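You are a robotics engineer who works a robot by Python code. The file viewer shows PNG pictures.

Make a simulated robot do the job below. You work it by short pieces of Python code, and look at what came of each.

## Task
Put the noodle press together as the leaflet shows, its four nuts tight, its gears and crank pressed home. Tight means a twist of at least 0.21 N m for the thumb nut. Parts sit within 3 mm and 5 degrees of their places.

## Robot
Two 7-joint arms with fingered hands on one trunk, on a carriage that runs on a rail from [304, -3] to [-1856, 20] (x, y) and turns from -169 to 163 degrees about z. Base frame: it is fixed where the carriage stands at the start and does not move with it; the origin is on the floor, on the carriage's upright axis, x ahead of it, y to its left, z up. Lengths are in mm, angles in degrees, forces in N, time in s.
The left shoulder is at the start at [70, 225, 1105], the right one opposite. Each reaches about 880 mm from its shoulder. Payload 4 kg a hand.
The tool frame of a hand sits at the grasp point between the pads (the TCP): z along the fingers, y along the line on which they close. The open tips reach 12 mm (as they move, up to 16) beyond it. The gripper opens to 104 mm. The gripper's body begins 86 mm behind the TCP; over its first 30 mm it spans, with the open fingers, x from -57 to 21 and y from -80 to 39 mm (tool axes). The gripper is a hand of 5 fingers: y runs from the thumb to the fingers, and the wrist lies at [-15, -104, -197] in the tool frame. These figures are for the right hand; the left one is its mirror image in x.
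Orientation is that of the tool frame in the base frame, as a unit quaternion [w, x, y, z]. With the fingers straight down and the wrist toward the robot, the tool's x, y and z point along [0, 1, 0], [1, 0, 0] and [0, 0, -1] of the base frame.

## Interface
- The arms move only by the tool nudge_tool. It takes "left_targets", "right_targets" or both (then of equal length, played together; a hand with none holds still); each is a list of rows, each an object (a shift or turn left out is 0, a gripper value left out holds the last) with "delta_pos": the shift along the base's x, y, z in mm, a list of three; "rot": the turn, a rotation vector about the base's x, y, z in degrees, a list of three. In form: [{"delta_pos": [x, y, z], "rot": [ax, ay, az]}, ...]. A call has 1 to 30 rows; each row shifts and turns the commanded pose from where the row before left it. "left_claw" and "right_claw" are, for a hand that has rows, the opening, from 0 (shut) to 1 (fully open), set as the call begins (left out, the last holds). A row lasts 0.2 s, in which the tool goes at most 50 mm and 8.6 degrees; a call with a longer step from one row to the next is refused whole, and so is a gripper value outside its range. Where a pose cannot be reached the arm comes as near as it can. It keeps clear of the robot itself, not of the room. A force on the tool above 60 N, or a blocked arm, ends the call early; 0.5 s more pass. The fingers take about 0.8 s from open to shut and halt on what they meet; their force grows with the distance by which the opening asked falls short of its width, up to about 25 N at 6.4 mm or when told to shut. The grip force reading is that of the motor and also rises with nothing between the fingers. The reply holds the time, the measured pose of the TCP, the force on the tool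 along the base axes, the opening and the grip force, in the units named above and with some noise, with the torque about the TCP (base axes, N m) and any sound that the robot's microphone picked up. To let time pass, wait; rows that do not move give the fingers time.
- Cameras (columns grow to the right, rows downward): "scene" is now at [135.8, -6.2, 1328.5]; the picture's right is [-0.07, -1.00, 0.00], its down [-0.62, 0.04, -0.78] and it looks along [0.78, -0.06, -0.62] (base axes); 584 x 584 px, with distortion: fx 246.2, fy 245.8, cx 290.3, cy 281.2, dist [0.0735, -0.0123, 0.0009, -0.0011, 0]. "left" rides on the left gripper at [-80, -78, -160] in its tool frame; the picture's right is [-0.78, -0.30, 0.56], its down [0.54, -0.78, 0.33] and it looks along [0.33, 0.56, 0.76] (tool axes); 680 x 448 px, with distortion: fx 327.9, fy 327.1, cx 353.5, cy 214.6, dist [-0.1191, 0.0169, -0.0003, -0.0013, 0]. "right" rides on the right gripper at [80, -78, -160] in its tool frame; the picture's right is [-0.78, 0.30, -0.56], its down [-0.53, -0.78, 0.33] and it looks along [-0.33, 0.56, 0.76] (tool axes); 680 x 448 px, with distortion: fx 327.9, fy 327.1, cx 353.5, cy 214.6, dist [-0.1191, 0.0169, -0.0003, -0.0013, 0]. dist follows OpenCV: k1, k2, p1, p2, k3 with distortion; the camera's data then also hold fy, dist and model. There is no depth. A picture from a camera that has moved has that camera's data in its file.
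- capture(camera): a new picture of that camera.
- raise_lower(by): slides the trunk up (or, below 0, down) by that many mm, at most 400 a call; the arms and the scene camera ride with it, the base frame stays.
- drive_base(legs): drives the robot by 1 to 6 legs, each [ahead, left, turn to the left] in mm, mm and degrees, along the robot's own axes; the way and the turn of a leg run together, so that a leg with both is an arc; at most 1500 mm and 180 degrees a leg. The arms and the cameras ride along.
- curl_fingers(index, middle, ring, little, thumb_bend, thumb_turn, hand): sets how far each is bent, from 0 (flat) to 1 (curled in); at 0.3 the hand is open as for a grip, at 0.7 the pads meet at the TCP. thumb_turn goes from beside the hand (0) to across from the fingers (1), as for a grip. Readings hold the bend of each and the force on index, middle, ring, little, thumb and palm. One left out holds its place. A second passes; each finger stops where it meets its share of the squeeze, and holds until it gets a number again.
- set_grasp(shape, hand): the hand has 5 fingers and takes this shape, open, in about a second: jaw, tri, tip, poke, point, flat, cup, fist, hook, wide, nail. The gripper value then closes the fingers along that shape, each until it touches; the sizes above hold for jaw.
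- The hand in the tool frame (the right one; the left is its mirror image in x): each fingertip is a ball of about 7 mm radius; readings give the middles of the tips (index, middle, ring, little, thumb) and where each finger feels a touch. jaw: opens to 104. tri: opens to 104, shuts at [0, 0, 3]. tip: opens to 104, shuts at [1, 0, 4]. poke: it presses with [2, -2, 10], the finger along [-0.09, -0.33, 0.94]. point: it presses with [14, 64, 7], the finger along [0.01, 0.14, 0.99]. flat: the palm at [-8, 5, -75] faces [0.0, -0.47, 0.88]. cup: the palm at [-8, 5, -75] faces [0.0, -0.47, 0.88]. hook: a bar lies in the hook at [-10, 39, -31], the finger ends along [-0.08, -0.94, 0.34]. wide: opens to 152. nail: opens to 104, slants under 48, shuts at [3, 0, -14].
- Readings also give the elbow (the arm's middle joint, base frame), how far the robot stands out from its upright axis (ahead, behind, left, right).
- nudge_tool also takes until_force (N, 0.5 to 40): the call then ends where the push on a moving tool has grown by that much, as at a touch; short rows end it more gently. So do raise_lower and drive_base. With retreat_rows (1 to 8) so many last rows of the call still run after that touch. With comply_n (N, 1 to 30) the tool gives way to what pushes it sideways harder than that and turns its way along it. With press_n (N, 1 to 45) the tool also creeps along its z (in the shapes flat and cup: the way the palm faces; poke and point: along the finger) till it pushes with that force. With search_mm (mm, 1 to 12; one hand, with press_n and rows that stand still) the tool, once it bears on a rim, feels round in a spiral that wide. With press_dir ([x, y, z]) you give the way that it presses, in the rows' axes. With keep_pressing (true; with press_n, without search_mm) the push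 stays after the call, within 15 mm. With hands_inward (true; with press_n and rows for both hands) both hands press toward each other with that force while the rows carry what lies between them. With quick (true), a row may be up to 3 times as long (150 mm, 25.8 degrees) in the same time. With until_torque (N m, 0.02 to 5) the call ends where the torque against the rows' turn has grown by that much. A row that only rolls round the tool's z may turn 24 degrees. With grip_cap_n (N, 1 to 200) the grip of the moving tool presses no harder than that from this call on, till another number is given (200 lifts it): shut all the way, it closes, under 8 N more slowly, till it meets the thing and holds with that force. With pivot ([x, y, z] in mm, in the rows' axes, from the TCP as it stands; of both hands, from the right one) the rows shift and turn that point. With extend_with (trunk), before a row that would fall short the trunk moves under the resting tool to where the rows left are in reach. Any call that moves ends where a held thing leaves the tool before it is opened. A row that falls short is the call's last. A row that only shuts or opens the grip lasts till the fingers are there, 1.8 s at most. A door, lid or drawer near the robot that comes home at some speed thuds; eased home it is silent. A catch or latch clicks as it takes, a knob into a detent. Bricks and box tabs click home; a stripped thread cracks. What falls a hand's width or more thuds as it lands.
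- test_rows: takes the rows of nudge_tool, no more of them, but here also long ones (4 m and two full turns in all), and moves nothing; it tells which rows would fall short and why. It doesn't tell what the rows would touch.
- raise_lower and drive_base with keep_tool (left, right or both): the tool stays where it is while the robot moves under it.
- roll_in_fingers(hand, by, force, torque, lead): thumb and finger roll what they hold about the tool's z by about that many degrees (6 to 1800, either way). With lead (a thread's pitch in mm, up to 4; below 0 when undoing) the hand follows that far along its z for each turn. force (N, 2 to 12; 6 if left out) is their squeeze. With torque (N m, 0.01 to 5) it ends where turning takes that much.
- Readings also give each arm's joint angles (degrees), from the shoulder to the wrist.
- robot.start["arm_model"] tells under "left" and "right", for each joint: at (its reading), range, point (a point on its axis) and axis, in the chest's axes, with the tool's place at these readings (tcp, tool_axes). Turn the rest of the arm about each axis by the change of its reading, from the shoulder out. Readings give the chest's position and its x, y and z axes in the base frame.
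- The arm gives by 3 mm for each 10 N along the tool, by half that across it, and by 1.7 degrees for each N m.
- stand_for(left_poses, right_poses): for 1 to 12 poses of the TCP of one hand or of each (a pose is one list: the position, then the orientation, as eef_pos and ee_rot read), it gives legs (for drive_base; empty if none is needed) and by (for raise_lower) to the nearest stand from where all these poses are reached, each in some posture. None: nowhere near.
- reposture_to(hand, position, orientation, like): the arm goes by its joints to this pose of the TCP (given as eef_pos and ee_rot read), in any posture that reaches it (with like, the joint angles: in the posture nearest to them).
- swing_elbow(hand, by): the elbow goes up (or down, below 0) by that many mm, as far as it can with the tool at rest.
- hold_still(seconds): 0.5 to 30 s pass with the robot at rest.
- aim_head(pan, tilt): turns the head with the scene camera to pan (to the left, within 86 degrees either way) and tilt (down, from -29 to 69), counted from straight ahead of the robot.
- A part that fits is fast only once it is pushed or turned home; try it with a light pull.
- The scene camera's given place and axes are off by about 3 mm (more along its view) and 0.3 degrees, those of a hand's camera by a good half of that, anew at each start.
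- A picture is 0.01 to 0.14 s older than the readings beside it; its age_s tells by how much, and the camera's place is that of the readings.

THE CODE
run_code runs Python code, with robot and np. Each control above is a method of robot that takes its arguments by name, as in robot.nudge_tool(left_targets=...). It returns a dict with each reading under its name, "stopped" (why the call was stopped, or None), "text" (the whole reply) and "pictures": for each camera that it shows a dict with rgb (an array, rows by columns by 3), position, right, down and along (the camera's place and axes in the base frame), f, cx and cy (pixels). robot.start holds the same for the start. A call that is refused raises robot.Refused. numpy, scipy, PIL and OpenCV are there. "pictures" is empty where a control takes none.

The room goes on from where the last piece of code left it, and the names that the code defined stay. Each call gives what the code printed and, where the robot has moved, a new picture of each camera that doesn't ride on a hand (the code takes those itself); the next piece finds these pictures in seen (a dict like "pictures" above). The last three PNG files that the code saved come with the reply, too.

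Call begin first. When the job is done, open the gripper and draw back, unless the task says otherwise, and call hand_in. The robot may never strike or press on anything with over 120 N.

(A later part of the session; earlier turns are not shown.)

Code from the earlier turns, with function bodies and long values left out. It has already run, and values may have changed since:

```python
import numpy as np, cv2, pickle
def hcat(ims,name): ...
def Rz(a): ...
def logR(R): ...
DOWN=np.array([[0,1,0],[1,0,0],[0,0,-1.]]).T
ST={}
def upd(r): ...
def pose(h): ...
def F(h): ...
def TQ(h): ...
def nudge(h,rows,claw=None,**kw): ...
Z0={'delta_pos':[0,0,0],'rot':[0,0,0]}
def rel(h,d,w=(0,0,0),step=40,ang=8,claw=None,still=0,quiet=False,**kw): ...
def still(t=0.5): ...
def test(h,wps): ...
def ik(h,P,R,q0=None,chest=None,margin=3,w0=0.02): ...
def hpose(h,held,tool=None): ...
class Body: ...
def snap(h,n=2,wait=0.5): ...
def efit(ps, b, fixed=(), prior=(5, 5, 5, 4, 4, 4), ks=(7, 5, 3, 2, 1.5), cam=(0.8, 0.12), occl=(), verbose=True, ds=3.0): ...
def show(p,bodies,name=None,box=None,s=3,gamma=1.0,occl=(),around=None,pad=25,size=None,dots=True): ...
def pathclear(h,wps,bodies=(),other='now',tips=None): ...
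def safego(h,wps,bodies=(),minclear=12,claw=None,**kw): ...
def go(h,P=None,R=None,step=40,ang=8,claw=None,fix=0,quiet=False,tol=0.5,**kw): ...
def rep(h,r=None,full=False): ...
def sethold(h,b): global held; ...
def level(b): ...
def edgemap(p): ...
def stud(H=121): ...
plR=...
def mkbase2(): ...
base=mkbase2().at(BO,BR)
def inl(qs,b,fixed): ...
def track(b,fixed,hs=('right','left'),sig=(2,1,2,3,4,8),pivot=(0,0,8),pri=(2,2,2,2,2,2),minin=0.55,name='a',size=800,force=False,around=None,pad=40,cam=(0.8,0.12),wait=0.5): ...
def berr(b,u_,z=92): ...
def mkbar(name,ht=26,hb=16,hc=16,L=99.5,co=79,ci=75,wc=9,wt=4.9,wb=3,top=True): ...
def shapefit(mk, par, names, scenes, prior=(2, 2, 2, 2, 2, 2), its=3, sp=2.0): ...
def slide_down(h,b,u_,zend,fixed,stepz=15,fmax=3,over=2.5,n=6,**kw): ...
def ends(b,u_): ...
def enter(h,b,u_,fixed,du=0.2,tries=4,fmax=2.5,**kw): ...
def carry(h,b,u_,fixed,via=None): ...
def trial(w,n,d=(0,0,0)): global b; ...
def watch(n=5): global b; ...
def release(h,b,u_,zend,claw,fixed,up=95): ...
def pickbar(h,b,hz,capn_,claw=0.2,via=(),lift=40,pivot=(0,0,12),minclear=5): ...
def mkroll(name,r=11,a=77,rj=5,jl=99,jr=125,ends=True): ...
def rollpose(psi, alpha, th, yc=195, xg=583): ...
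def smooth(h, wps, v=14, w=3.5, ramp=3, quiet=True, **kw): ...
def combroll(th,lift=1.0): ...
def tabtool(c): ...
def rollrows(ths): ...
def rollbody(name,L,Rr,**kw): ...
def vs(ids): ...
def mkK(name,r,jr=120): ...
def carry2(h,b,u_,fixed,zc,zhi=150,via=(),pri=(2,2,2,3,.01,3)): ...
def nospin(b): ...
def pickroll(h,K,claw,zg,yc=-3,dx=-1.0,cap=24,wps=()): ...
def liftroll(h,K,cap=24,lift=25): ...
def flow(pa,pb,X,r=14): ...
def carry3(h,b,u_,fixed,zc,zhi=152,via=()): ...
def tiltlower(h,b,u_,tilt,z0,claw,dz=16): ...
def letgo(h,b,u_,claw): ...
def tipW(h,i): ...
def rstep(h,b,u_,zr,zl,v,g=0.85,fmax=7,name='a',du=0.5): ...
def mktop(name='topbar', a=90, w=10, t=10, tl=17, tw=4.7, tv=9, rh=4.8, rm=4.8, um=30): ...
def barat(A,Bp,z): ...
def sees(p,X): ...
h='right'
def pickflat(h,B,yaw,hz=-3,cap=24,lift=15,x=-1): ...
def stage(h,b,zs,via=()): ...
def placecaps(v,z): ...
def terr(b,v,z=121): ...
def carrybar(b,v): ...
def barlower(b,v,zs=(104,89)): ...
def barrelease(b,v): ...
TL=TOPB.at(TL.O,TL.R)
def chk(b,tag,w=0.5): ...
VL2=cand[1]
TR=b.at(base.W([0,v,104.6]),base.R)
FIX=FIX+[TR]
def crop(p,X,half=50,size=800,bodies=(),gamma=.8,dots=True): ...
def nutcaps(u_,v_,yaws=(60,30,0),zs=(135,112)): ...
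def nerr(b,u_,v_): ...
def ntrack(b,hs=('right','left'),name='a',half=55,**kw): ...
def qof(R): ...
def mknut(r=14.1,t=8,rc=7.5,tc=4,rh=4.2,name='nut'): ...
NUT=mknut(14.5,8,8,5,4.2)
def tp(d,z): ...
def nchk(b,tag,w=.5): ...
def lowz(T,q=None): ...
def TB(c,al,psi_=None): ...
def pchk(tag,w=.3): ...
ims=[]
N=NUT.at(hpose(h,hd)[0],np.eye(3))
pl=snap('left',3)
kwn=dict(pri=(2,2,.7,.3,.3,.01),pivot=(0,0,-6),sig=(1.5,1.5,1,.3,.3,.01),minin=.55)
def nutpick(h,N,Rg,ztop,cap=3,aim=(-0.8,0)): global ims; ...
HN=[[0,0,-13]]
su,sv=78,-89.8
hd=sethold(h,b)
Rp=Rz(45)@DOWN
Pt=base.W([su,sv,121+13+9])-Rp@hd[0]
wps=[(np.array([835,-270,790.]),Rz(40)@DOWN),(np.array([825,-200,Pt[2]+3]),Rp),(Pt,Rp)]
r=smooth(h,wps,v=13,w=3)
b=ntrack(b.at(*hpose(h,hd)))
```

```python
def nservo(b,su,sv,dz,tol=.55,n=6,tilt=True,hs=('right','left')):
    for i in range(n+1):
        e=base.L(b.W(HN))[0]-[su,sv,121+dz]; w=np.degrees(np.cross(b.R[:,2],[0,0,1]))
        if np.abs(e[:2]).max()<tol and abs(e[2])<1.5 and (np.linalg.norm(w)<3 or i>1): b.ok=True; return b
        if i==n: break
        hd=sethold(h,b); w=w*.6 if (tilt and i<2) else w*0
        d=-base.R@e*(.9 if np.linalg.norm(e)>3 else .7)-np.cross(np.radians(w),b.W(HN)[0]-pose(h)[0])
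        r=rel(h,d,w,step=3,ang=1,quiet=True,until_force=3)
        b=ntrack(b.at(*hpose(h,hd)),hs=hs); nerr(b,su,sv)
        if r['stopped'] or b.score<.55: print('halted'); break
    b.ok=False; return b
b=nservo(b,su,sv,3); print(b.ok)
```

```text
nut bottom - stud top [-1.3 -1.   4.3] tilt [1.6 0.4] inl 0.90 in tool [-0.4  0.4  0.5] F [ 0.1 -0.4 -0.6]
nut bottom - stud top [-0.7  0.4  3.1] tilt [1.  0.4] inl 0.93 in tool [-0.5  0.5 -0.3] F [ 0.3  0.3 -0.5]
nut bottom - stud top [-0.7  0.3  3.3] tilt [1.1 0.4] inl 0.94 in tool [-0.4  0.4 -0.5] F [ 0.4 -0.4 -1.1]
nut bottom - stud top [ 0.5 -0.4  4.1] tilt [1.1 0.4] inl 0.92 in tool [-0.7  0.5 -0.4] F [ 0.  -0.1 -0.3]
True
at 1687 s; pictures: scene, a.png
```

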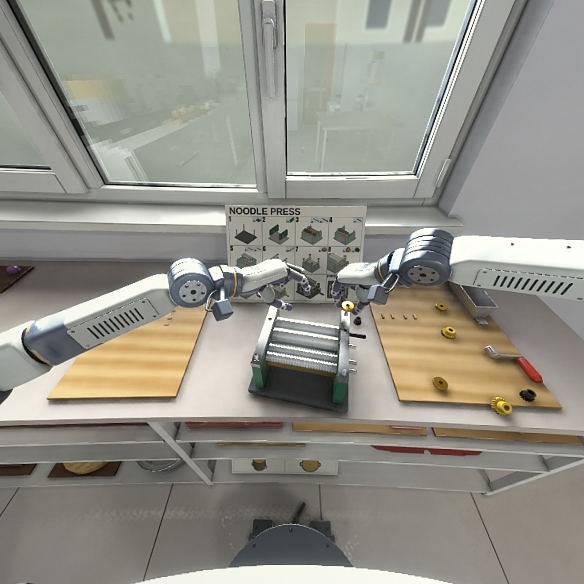

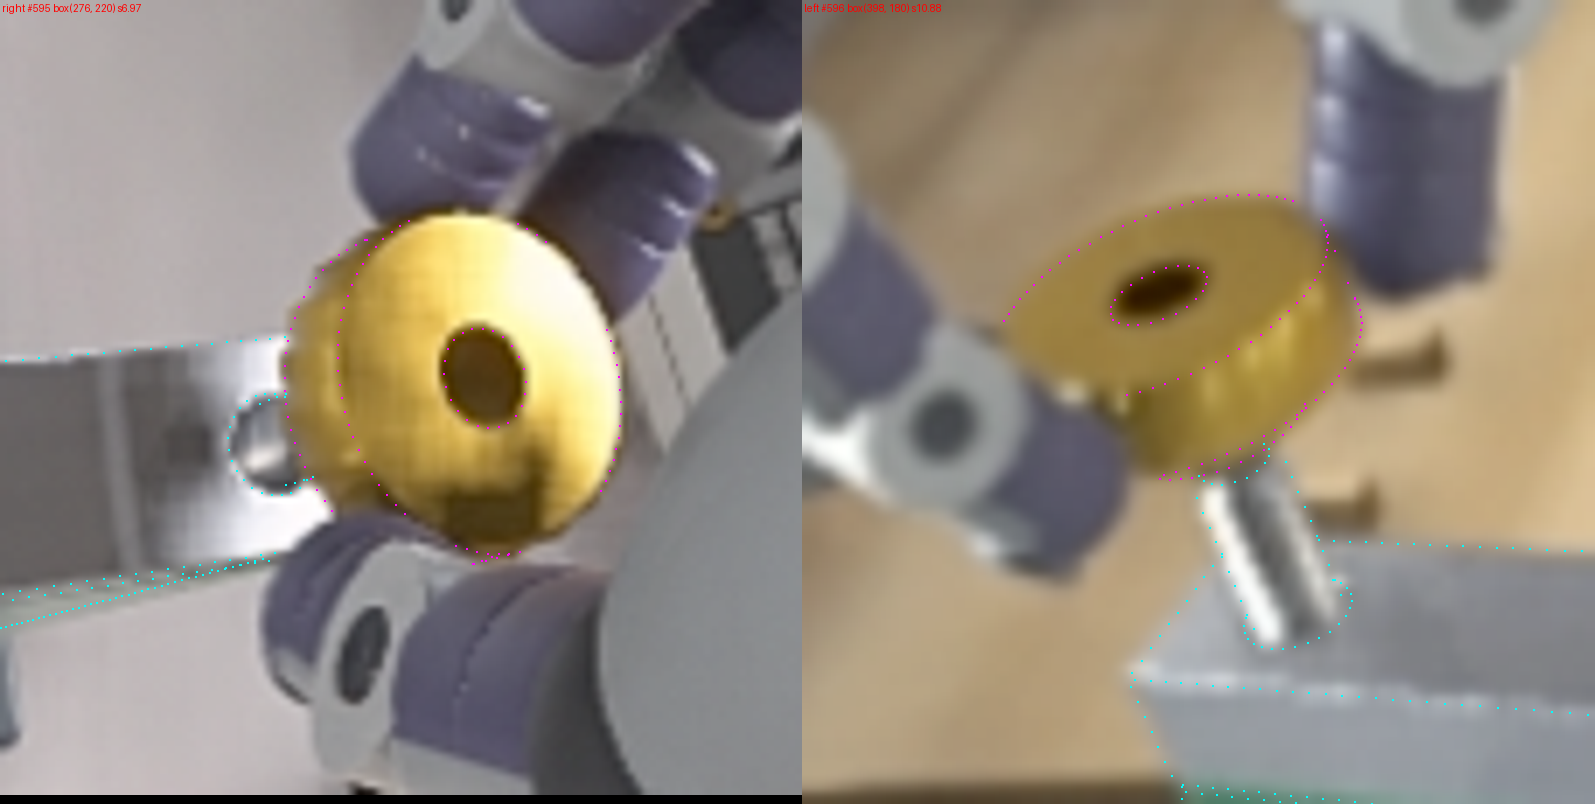

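```python
def nlow(b,d,f=2.5):
    hd=sethold(h,b); r=rel(h,[0,0,-d],step=.6,until_force=f,still=0); still(.6); print('mean F',ST[h+'_mean force'])
    b=ntrack(b.at(*hpose(h,hd)),wait=0); nerr(b,su,sv); print([ST[h+'_touch'][i] for i in (0,1,4)],ST.get('heard')); return b,r
b,r=nlow(b,7)
```

```text
r P[802.5, -134.5, 887.7] F[-0.2, 1.7, -0.1] T[-0.02, 0.01, -0.03] gap 20.3 ff[1.8, 2.2, 0.0, 0.0, 3.9]
mean F [-0.6, 1.39, 0.12]
nut bottom - stud top [ 0.3 -0.4 -4.4] tilt [ 3.8 -1.7] inl 0.91 in tool [-1.3  0.4 -0.6] F [-1.2  1.1 -0.2]
[[7.3, 11.4, 4.0], [-7.1, 12.8, 3.6], [0.0, -15.0, 4.3]] None
at 1691 s; pictures: scene, a.png
```

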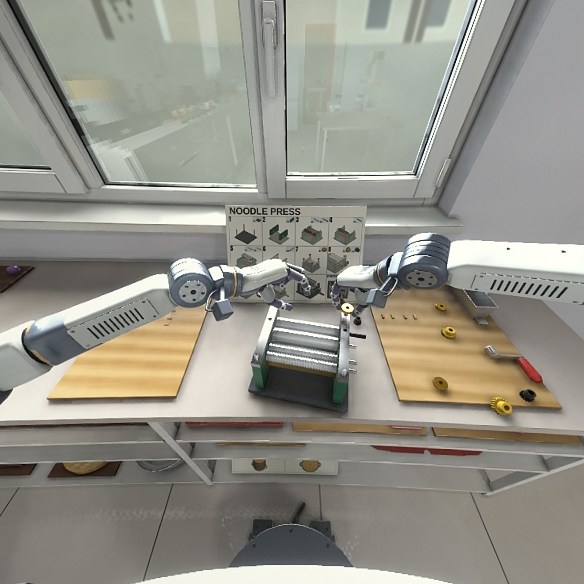

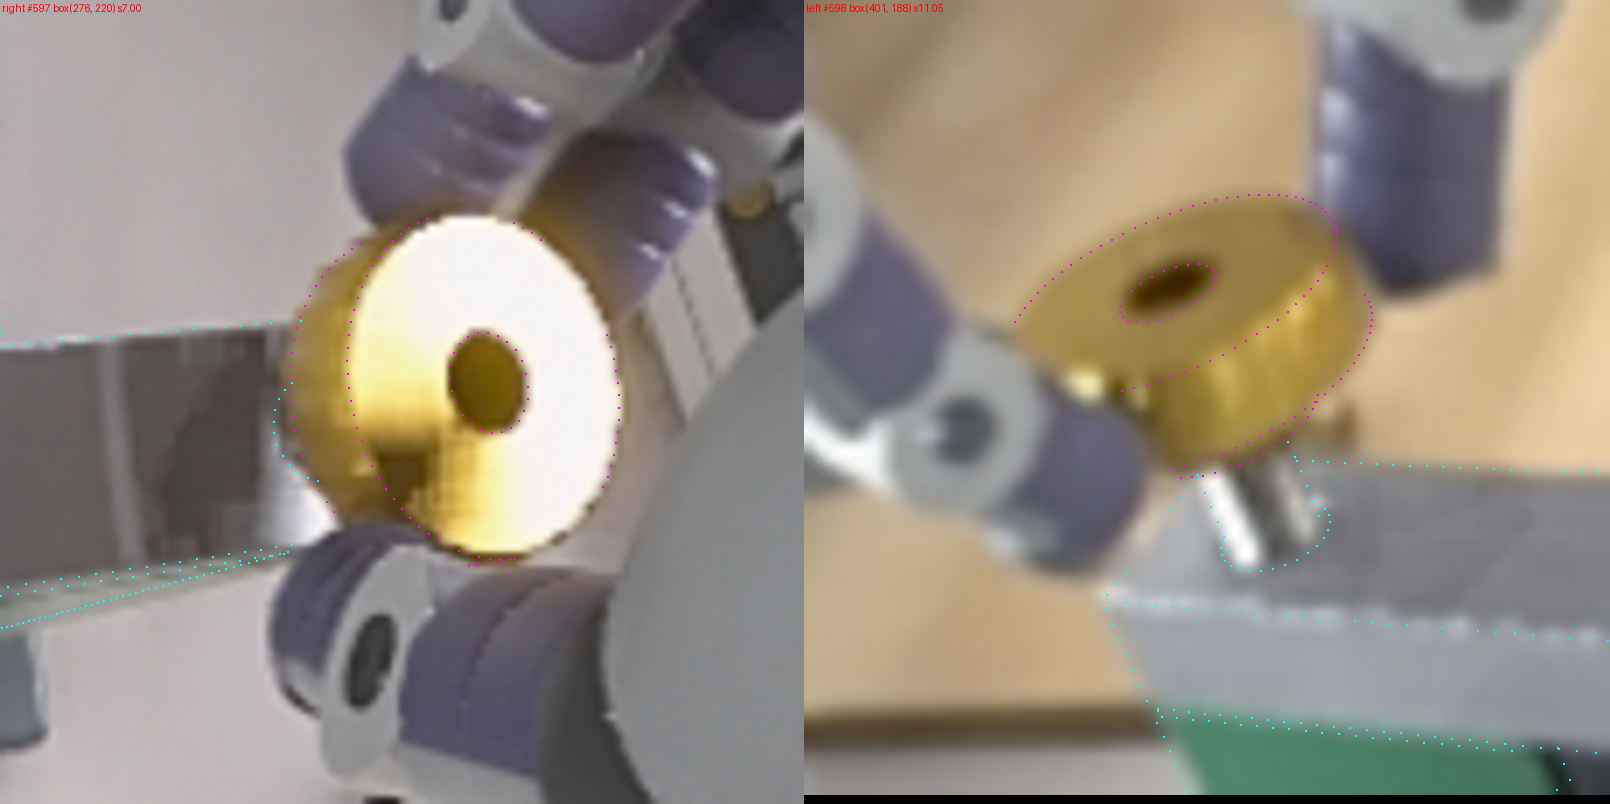

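```python
hd=sethold(h,b); rel(h,[-0.4,0.9,0],step=1,quiet=True); b=b.at(*hpose(h,hd))
b,r=nlow(b,4,3)
```

```text
r P[801.6, -133.9, 883.9] F[0.5, -0.6, -0.6] T[-0.01, 0.0, 0.01] gap 20.0 ff[1.4, 2.3, 0.0, 0.1, 3.7]
mean F [-0.29, -0.25, -0.54]
nut bottom - stud top [-0.3  0.8 -7.8] tilt [ 2.7 -2.4] inl 0.92 in tool [-1.   1.  -0.8] F [-1.1  0.2  0. ]
[[6.9, 12.0, 4.0], [-6.2, 13.2, 3.4], [-0.7, -14.3, 3.6]] None
at 1693 s; pictures: scene, a.png
```

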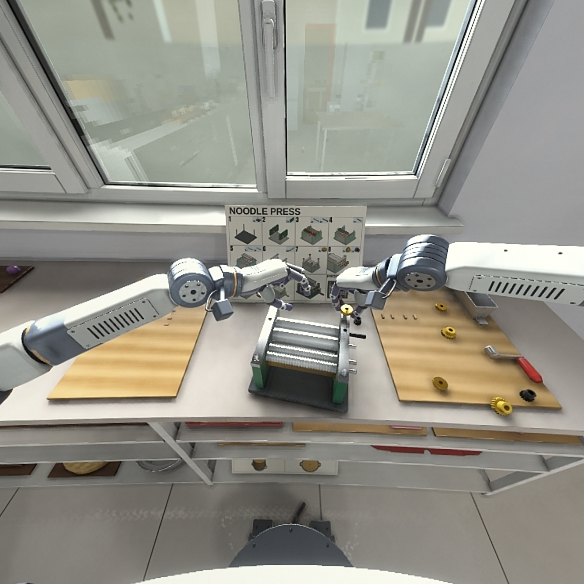

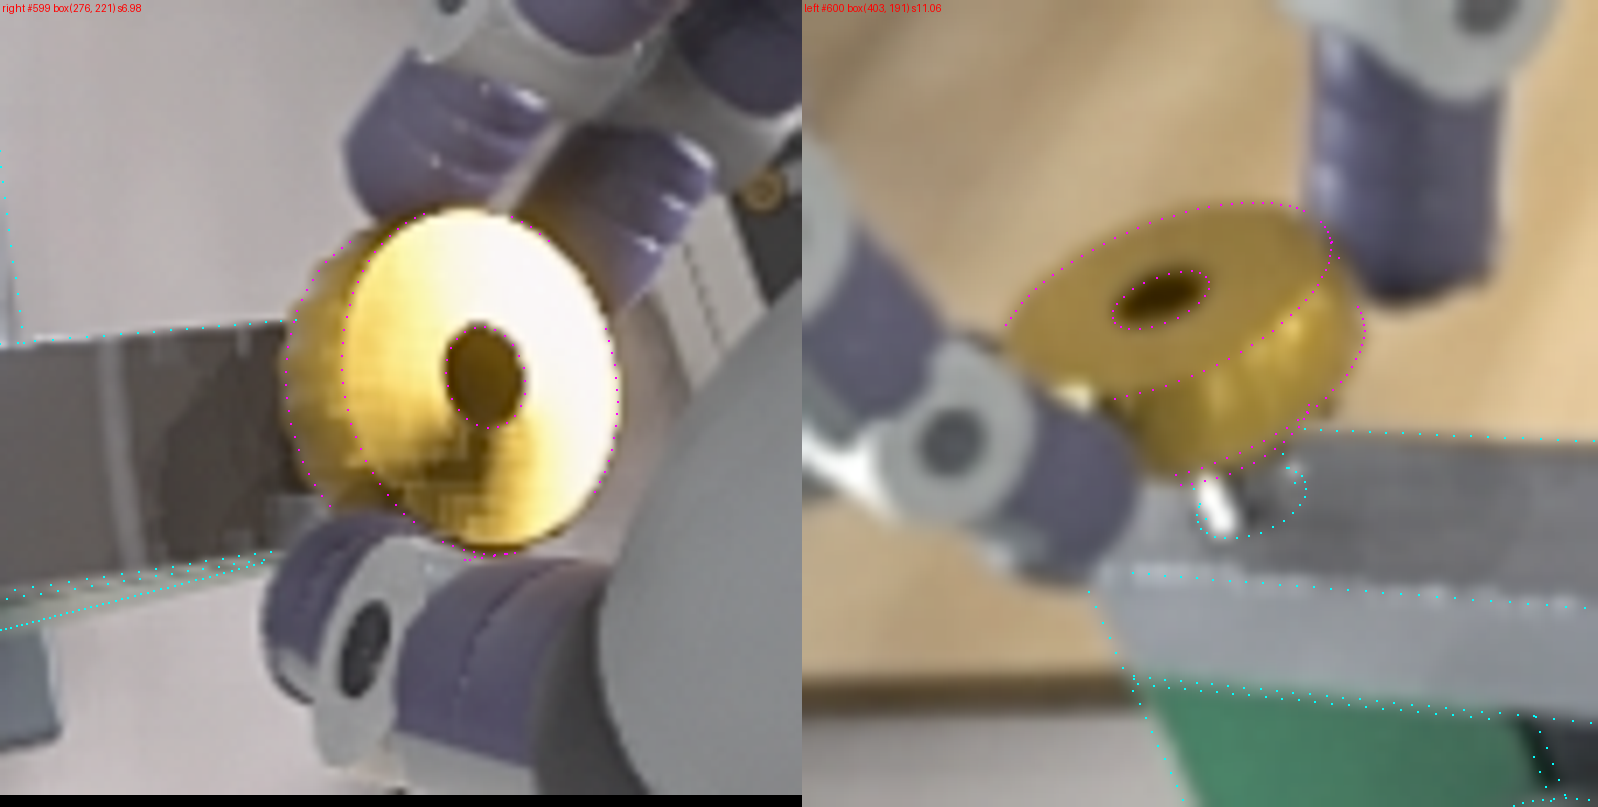

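```python
b,r=nlow(b,6,3)
```

```text
r P[802.1, -134.3, 882.3] F[0.2, 1.1, 0.0] T[0.0, 0.01, 0.05] gap 19.9 ff[1.7, 2.5, 0.1, 0.0, 3.7]
   STOP=stopped in row 5 (right hand) by asked force :: 
mean F [-1.12, 0.95, -0.51]
nut bottom - stud top [ -0.6   0.3 -10.6] tilt [ 2.6 -1.6] inl 0.95 in tool [0.  0.1 0.2] F [-1.3  0.3 -0.6]
[[7.0, 11.3, 4.7], [-6.6, 13.1, 3.4], [0.1, -15.0, 3.3]] None
at 1695 s; pictures: scene, a.png
```

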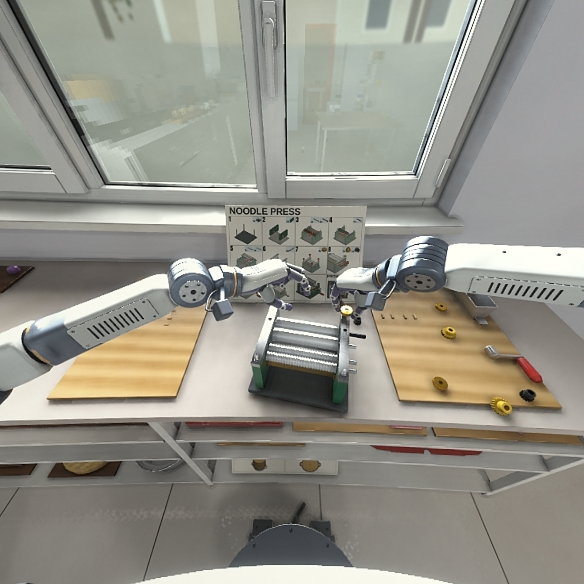

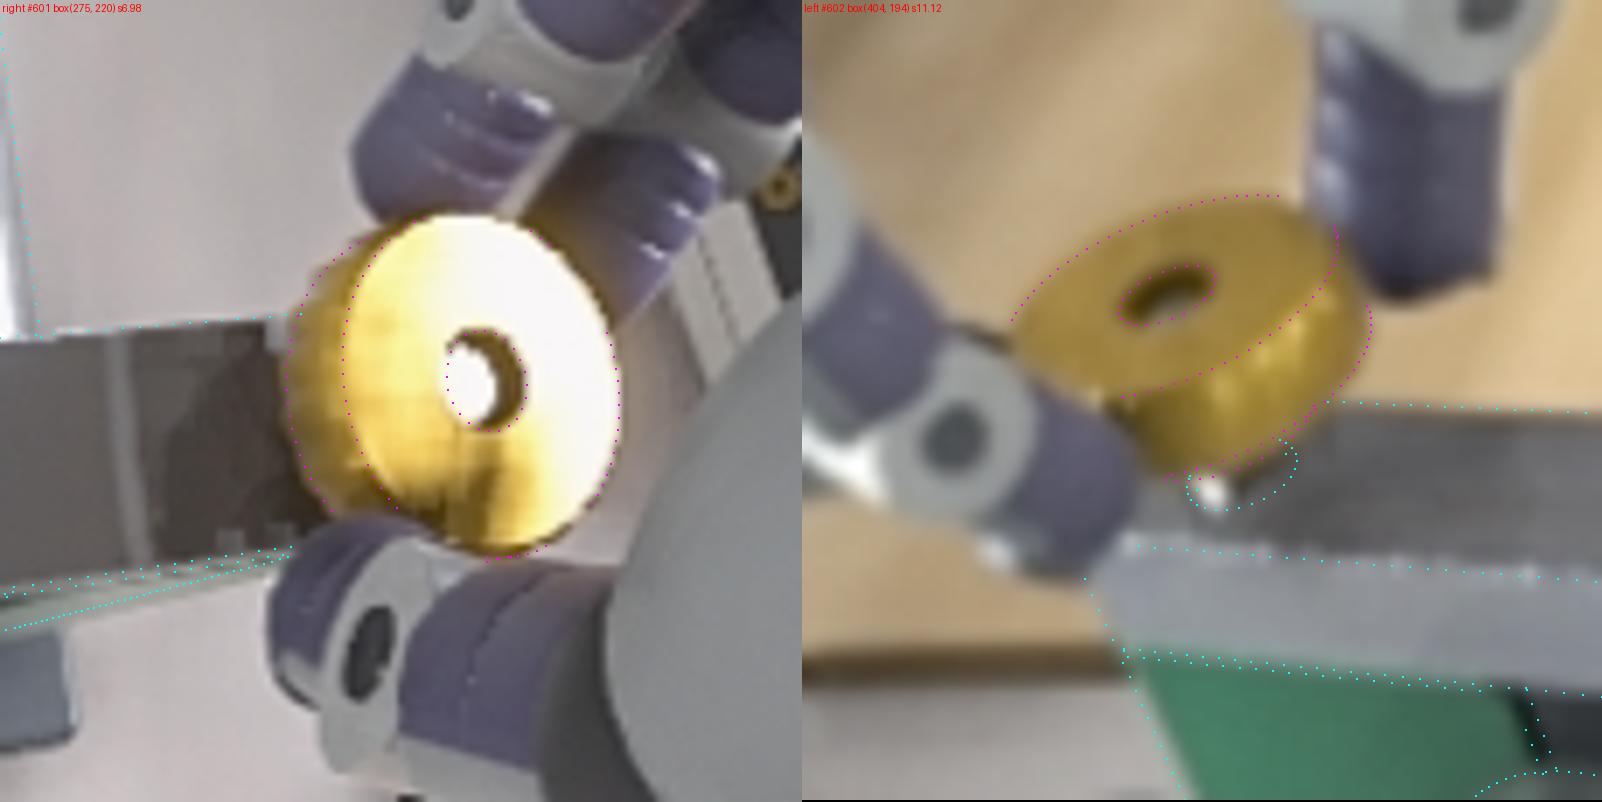

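```python
r=nudge(h,[Z0]*4,claw=0.42); b=ntrack(b,pri=(1,1,3,3,3,.01),force=True,sig=(.5,.5,3,2,2,.01)); e=nerr(b,su,sv); print(ST.get('heard'))
```

```text
coarse [ 1.7 -0.3  0.2  0.9 -2.6  0. ]
inliers 0.91, after search 0.88
nut bottom - stud top [ -0.6   0.1 -10.8] tilt [ 2.7 -1.2] inl 0.91 in tool [ 0.7 -1.2 -0.8] F [ 0.   0.2 -0.5]
None
at 1697 s; pictures: scene, a.png
```

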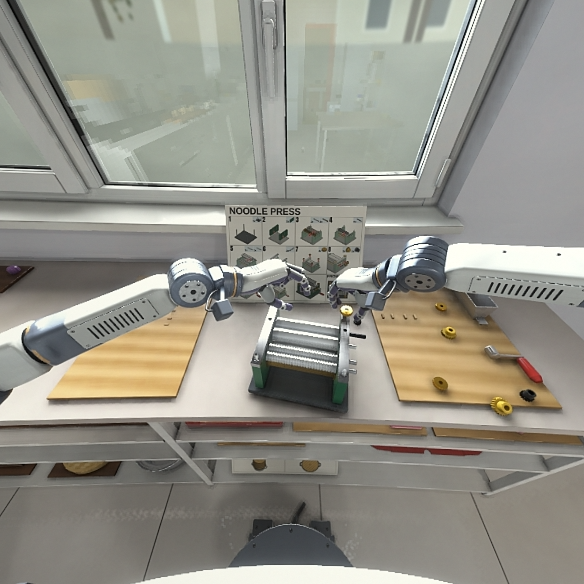

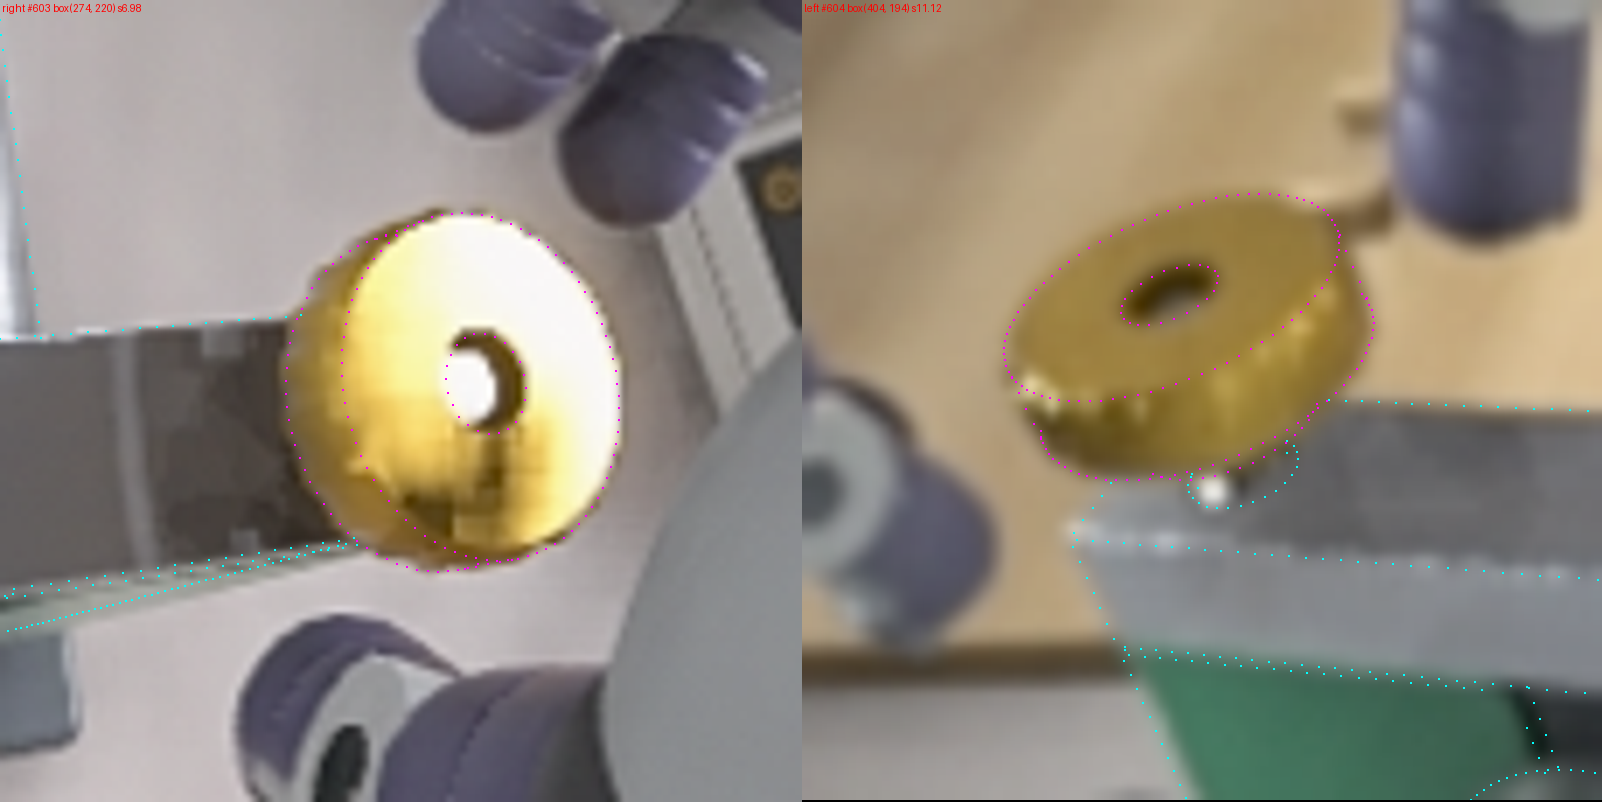

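```python
rel(h,[0,0,12],step=4,quiet=True)
r=robot.set_grasp(shape='tip',hand=h); upd(r); r=nudge(h,[Z0]*3,claw=0.36,grip_cap_n=200)
def ncenter(b,dz=0.0,tol=.8):
    for i in range(4):
        P,R=pose(h); R_=Rz(np.degrees(np.arctan2(R[1,1],R[0,1])))@DOWN
        still(.5); p=snap(h,2); b1,qs=efit([p],b,[],prior=(3,3,.3,.2,.2,.01),cam=(.01,.01),verbose=False)
        e=b1.O+[0,0,dz]-P-R_@np.array([AIM[0],AIM[1],0]); print('centre err',np.round(e,1),'%.2f'%inl(qs,b1,[]))
        if np.abs(e[:2]).max()<tol and abs(e[2])<1: break
        rel(h,e*.85,logR(R_@R.T)*.8,step=3,quiet=True,until_force=4)
    return b
AIM=(-0.5,0.3)
bn=NUT.at(base.W([su,sv,base.L(b.O)[2]]),np.eye(3)); ncenter(bn); rep(h,full=True)
r=robot.roll_in_fingers(hand=h,by=360,lead=1.25,force=5,torque=0.1); upd(r); print(r['text'][-700:]); rep(h,r,full=True)
b=ntrack(b.at(b.O-[0,0,1.2],np.eye(3)),pri=(1,1,3,3,3,.01),force=True,sig=(.5,.5,3,2,2,.01)); e=nerr(b,su,sv)
```

```text
centre err [ -0.8  -1.1 -13.1] 0.71
centre err [ 0.3  2.7 -0.4] 0.76
centre err [-0.1 -1.1 -0.9] 0.74
centre err [ 0.9  1.3 -1.8] 0.74
r P[804.2, -132.5, 881.0] F[-0.2, -0.5, 0.0] T[0.03, -0.01, 0.0] gap 34.7 ff[0.0, 0.1, 0.1, 0.1, 0.0]
   j[100.1, 50.8, -109.6, 112.4, 77.8, -41.7, 22.7] z[-0.002, 0.001, -1.0] y[0.706, 0.708, -0.001] elbow[569.4, -481.9, 1147.3]
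   tips[[0.3, 25.9, 3.8], [-9.0, -4.7, -47.4], [-25.0, -7.0, -54.5], [-36.0, -7.7, -62.2], [-0.1, -27.5, 2.9]]
-0.02, 0.04]
right_finger_gap: 26.7
right_grasp_force: 0.1
right_shape: tip
right_bend: [0.58, 0.93, 0.95, 0.96, 0.64, 1.0]
right_finger forces: [0.0, 0.0, 0.0, 0.0, 0.0, 0.0]
right_fingertips: [[6.7, 22.3, 5.0], [-7.7, -3.4, -47.2], [-25.2, -5.9, -55.1], [-35.2, -7.5, -60.7], [-6.2, -24.3, 4.7]]
right_joint angles: [99.9, 50.8, -109.6, 112.6, 77.5, -41.6, 23.0]
right_elbow: [569.4, -481.9, 1147.3]
trunk travel left (down, up): [-612.0, 328.0]
robot x, y, heading: [270.8, -3.7, 0.1]
stands out: [591.0, 2349.0, 525.0, 550.0]
chest position: [270.9, -3.7, 1116.0]
chest axes: [[1.0, 0.0029, 0.0], [-0.0029, 1.0, 0.0], [0.0, 0.0, 1.0]]
head pan, tilt: [0.0, 42.0]
fingers rolled: 361.0
strokes: 11
r P[802.0, -132.4, 879.2] F[0.1, -0.2, -1.0] T[0.01, -0.02, 0.04] gap 26.7 ff[0.0, 0.0, 0.0, 0.0, 0.0]
   j[99.9, 50.8, -109.6, 112.6, 77.5, -41.6, 23.0] z[-0.002, 0.001, -1.0] y[0.706, 0.708, -0.001] elbow[569.4, -481.9, 1147.3]
   tips[[6.7, 22.3, 5.0], [-7.7, -3.4, -47.2], [-25.2, -5.9, -55.1], [-35.2, -7.5, -60.7], [-6.2, -24.3, 4.7]]
   STOP=None :: fingers rolled: 361.0 | strokes: 11
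coarse [ 0.5  0.4 -0.8 -5.6 -0.6  0. ]
inliers 0.85, after search 0.80
nut bottom - stud top [ -0.7  -0.1 -12.4] tilt [ 2.9 -0.1] inl 0.85 in tool [-1.6 -0.8 -1. ] F [ 0.1 -0.3 -0.4]
at 1734 s; pictures: scene, a.png
```

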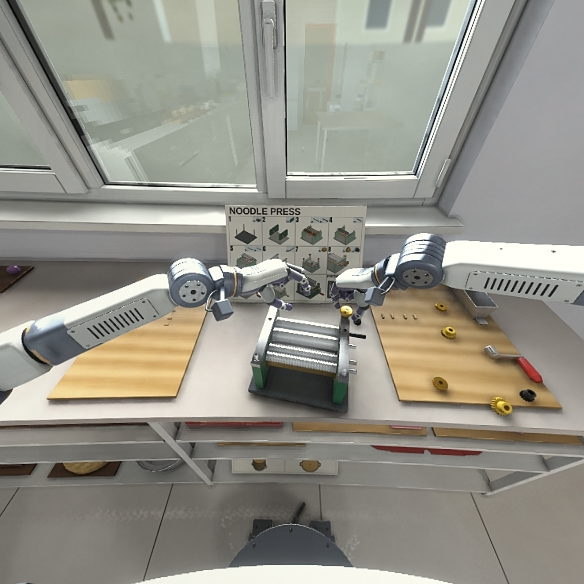

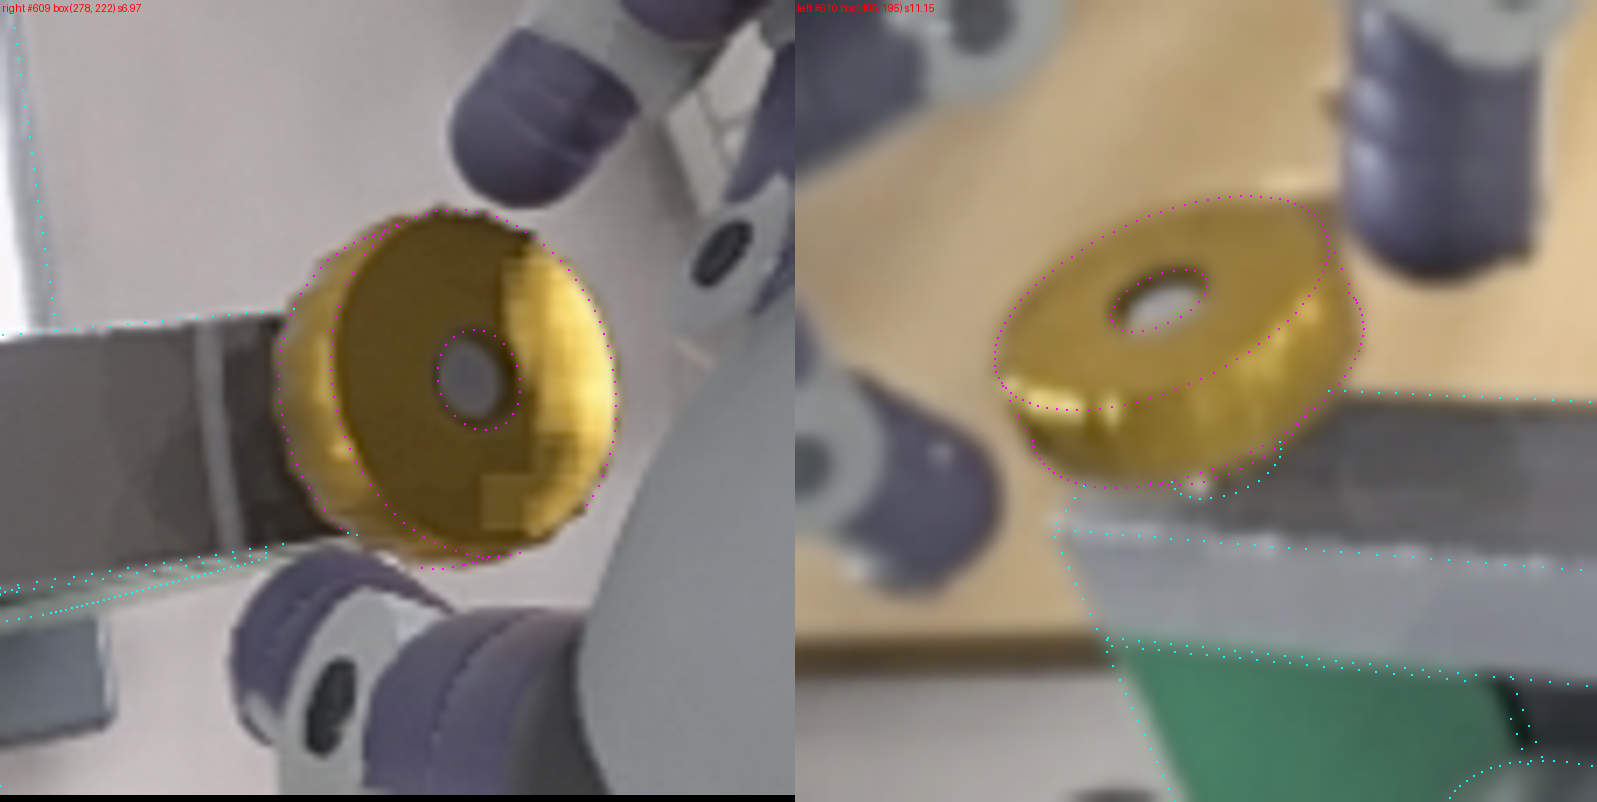

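```python
def roll(by,torque,force=6,lead=1.3):
    kw=dict(hand=h,by=by,force=force,torque=torque)
    if lead: kw['lead']=lead
    r=robot.roll_in_fingers(**kw); upd(r); print('|'.join(r['text'].split('head pan, tilt')[1].split('\n')[1:]),'| P',pose(h)[0],'F',F(h),'T',TQ(h)); return r
r=roll(900,0.1)
b=ntrack(b.at(b.O-[0,0,3],np.eye(3)),pri=(1,1,3,3,3,.01),force=True,sig=(.5,.5,2,2,2,.01)); e=nerr(b,su,sv)
```

```text
fingers rolled: 876.0|strokes: 21|stopped: the twist at the wrist rose to the torque asked for | P [ 800.  -129.3  875. ] F [-0.6 -0.2 -0.2] T [0.   0.01 0.01]
coarse [ 1.1 -0.2 -0.6 -4.4 -1.6 -0. ]
inliers 0.95, after search 0.90
nut bottom - stud top [ -0.4  -0.2 -16. ] tilt [2.5 0.5] inl 0.95 in tool [-5.4 -1.5 -1.5] F [ 0.4 -0.3 -0.5]
at 1788 s; pictures: scene, a.png
```

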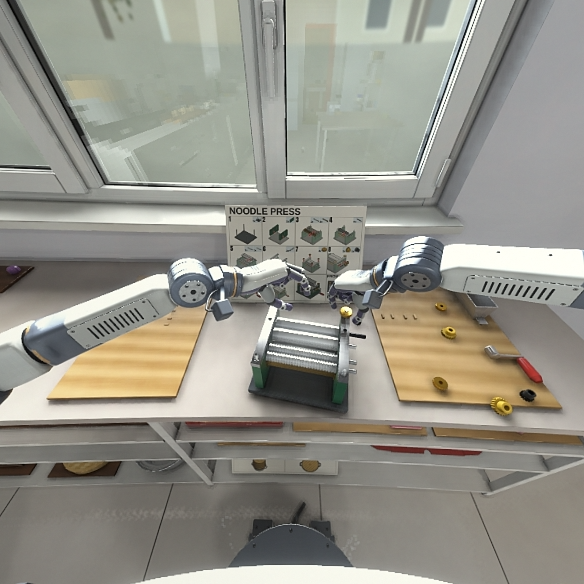

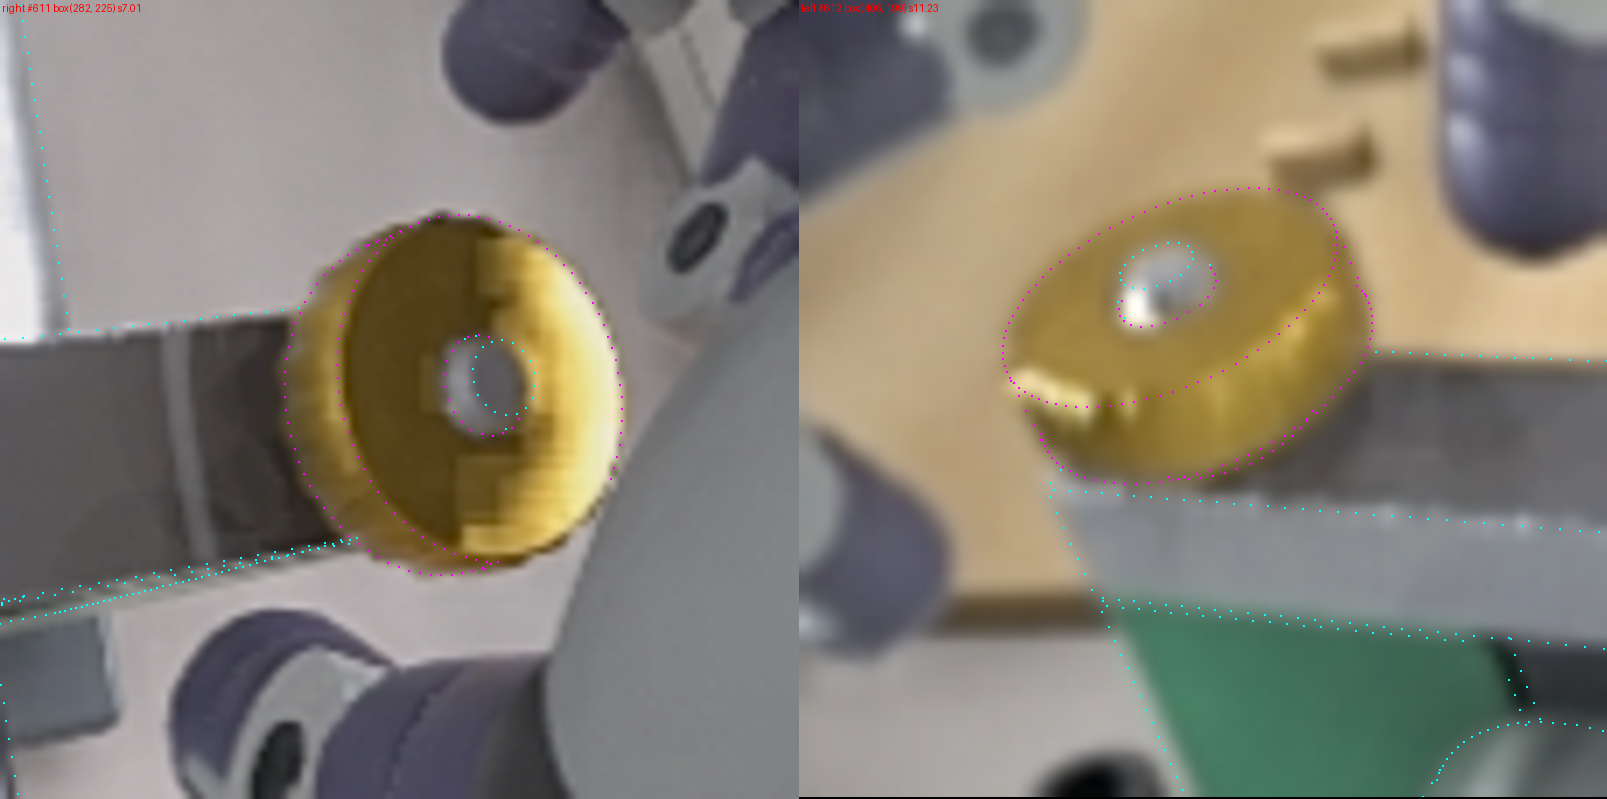

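```python
rel(h,[0,0,14],step=4,quiet=True)
r=robot.set_grasp(shape='tri',hand=h); upd(r); r=nudge(h,[Z0]*3,claw=0.38)
bn=NUT.at(base.W([su,sv,117.9]),np.eye(3))
go(h,bn.O+[0,0,12],Rz(65)@DOWN,step=3,ang=4,quiet=True)
AIM=(-0.8,0.5); ncenter(bn,dz=0.3,tol=1.0)
def tq(n=4):
    Ts=[];Fs=[]
    for i in range(n): r=nudge(h,[Z0]); Ts.append(TQ(h)); Fs.append(F(h))
    return np.mean(Ts,0),np.mean(Fs,0)
T0,F0=tq(6); print('zero',T0,F0)
r=nudge(h,[Z0]*6,claw=0,grip_cap_n=20); rep(h,r,full=True); print(ST[h+'_touch']); T1,F1=tq(); print(T1-T0,F1-F0)
p=snap(h,2); show(p,[],'a',box=(280,205,410,335),s=6,gamma=.8)
```

```text
centre err [ -1.4  -0.5 -12.7] 0.73
centre err [-1.3  0.2 -0.9] 0.66
centre err [2.5 1.3 0.3] 0.76
centre err [-0.8 -2.6 -0.1] 0.67
zero [0.   0.   0.01] [ 0.18  0.05 -0.12]
r P[800.7, -135.2, 876.7] F[0.5, 1.2, 0.3] T[-0.02, 0.0, 0.0] gap 21.6 ff[7.4, 8.4, 0.0, 0.0, 11.7]
   j[95.5, 51.2, -104.7, 105.7, 100.1, -42.8, -15.5] z[0.0, 0.0, -1.0] y[0.424, 0.906, 0.0] elbow[567.0, -477.7, 1134.5]
   tips[[9.3, 16.6, 3.7], [-9.3, 18.8, 4.2], [-25.6, -4.8, -64.9], [-37.3, -5.9, -70.4], [-0.8, -17.8, 3.1]]
[[6.0, 13.7, 3.7], [-6.2, 15.0, 3.4], None, None, [-0.3, -13.4, 3.0]]
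[ 0.   -0.01  0.02] [1.47 1.22 0.29]
at 1807 s; pictures: scene, a.png
```

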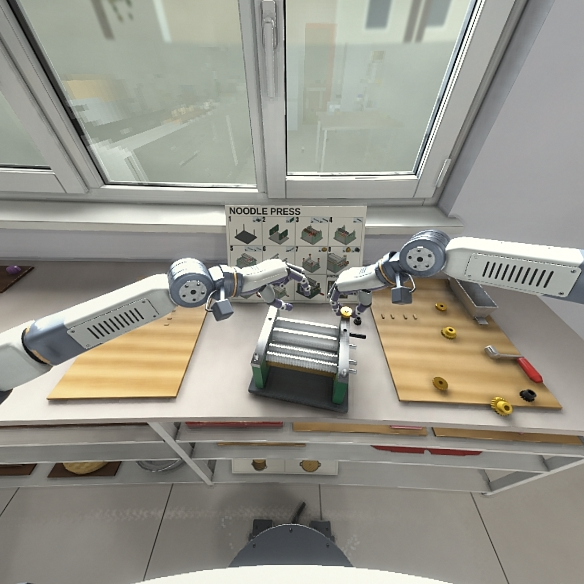

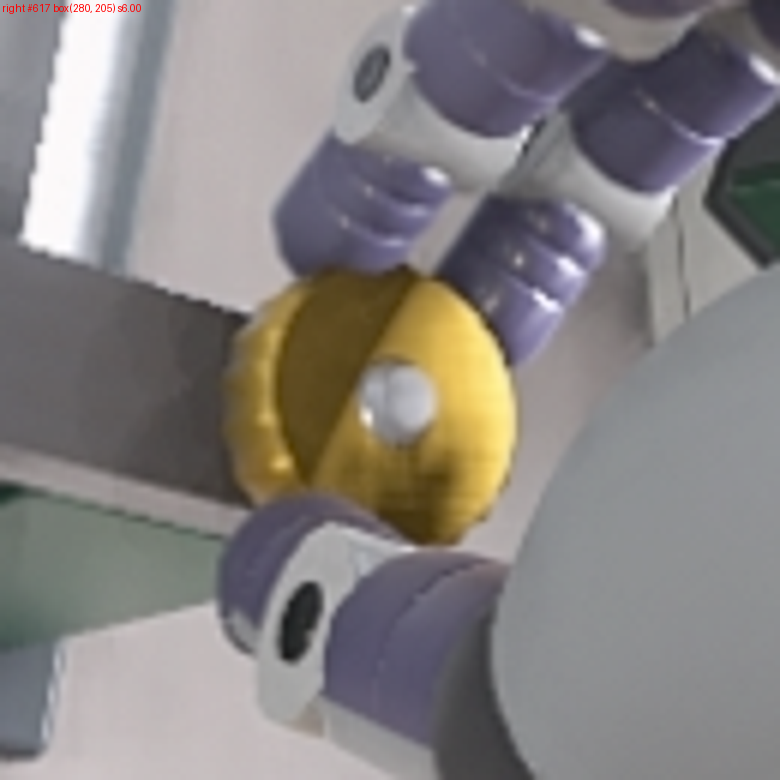

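```python
def twist(target=0.28,step=4,nmax=14):
    log=[]
    for i in range(nmax):
        r=nudge(h,[{'rot':[0,0,-step/2]}]*2+[Z0]); T,Fm=tq(3); T=T-T0; Fm=Fm-F0
        log.append(T[2]); ft=ST[h+'_fingertips']
        print('%2d deg Tz %.3f'%((i+1)*step,T[2]),'F',np.round(Fm,1),'ff',[ST[h+'_finger forces'][k] for k in (0,1,4)],'tips x',[ft[k][0] for k in (0,1,4)],'gap',ST[h+'_finger_gap'],ST.get('heard'))
        if r['stopped'] or T[2]>=target or ST[h+'_finger forces'][4]<2 or np.linalg.norm(Fm)>12: break
    return log
lg=twist(0.27,4,10)
p=snap(h,2); show(p,[],'a',box=(280,205,410,335),s=6,gamma=.8)
```

```text
4 deg Tz 0.068 F [-2.4  0.9 -0. ] ff [10.5, 9.6, 18.3] tips x [9.9, -9.3, -0.3] gap 21.1 None
 8 deg Tz 0.168 F [-3.2  0.   0.1] ff [11.8, 8.2, 18.1] tips x [10.7, -9.3, -1.3] gap 20.9 None
12 deg Tz 0.235 F [-0.7  2.7  0.4] ff [14.4, 10.3, 17.9] tips x [9.1, -9.3, 0.4] gap 20.7 None
16 deg Tz 0.242 F [0.6 2.4 0.4] ff [14.7, 9.4, 17.5] tips x [9.1, -7.2, 0.4] gap 20.4 None
20 deg Tz 0.255 F [2.  1.5 0.5] ff [14.0, 10.0, 17.6] tips x [9.1, -7.2, 0.4] gap 20.3 None
24 deg Tz 0.252 F [2.6 3.  0.6] ff [14.3, 9.6, 17.5] tips x [9.1, -7.2, 0.4] gap 20.1 None
28 deg Tz 0.305 F [1.  2.2 0.1] ff [15.1, 8.5, 19.0] tips x [10.1, -7.2, 0.1] gap 20.4 None
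at 1819 s; pictures: scene, a.png
```

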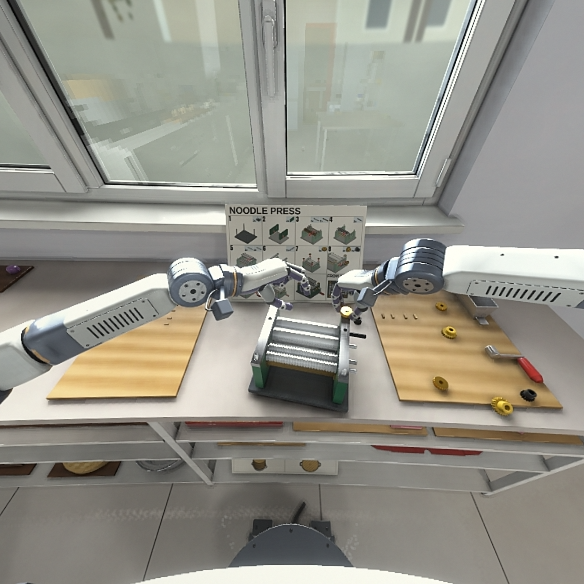

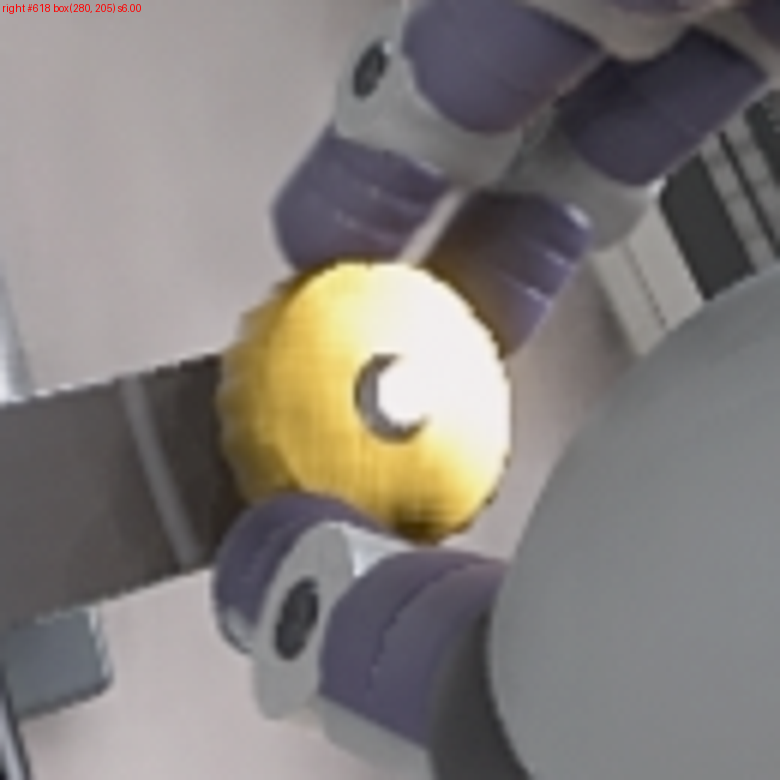

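```python
T,Fm=tq(8); print('held torque',T-T0,Fm-F0)
r=nudge(h,[Z0]*4,claw=0.42); T,Fm=tq(4); print('after release',T-T0,ST.get('heard'))
rel(h,[0,0,30],step=8,quiet=True)
NRR=NUT.at(base.W([78,-89.8,117.6]),np.eye(3)); NRR.name='nutRR'; FIX=FIX+[NRR]; TORQ={'RR':0.29}
n2=np.array([686.6,-346.3,763.])
safego(h,[(np.array([790,-250,905.]),Rz(45)@DOWN),(n2+[20,0,80],Rz(45)@DOWN),(n2+[0,0,40],Rz(45)@DOWN)],FIX)
N=track(NUT.at(n2,np.eye(3)),[],hs=(h,),name=None,**kwn); print(N.O,N.score); crop(N.qs[0],N.O,70,700,[N]).save('a.png'); rep(h,full=True)
for yw in (70,45,20):
    for su_,sv_ in ((-78,-89.8),(-78,89.8),(78,89.8)):
        q,e=ik(h,base.W([su_,sv_,135]),Rz(yw)@DOWN,[100,50,-109,112,78,-42,23]); print(yw,su_,sv_,np.round(q),round(e,1))
```

```text
held torque [ 0.03 -0.03  0.28] [0.67 2.39 0.28]
after release [-0.01  0.01  0.01] None
path {'base': 17.9, 'plate': 43.9, 'topbarR': 31.4, 'nutRR': 18.4, 'rightparts': 26.5, 'room': 48.5} ikerr 0.0 q [  96.   92. -116.  121.   93.  -38.  -23.]
[ 687.27 -346.61  762.94] 0.8390804597701149
r P[688.0, -345.8, 807.7] F[-0.2, 0.6, 0.2] T[-0.03, -0.01, -0.01] gap 44.6 ff[0.1, 0.0, 0.0, 0.0, 0.0]
   j[94.8, 91.9, -113.8, 121.0, 93.0, -38.5, -21.7] z[0.001, -0.003, -1.0] y[0.712, 0.702, -0.001] elbow[351.0, -569.0, 1098.1]
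   tips[[8.9, 29.0, 4.0], [-7.8, 29.6, 2.7], [-25.1, -6.9, -55.7], [-35.8, -7.5, -61.5], [0.4, -30.0, 2.3]]
70 -78 -89.8 [ 103.   59. -108.  136.   85.  -44.    8.] 0.0
70 -78 89.8 [ 100.   24. -103.  118.   75.  -45.   33.] 0.0
70 78 89.8 [ 93.  23. -97.  88.  97. -48.  -7.] 0.0
45 -78 -89.8 [  99.   57. -103.  141.   64.  -55.   48.] 6.8
45 -78 89.8 [  98.   20. -100.  123.   58.  -63.   68.] 0.0
45 78 89.8 [ 100.   22. -105.   96.   75.  -47.   39.] 0.0
20 -78 -89.8 [ 96.  48. -97. 141.  59. -77.  78.] 20.5
20 -78 89.8 [  99.   12. -100.  123.   55.  -80.   96.] 0.0
20 78 89.8 [  99.   18. -104.   99.   61.  -62.   72.] 0.0
at 1830 s; pictures: scene, a.png
```

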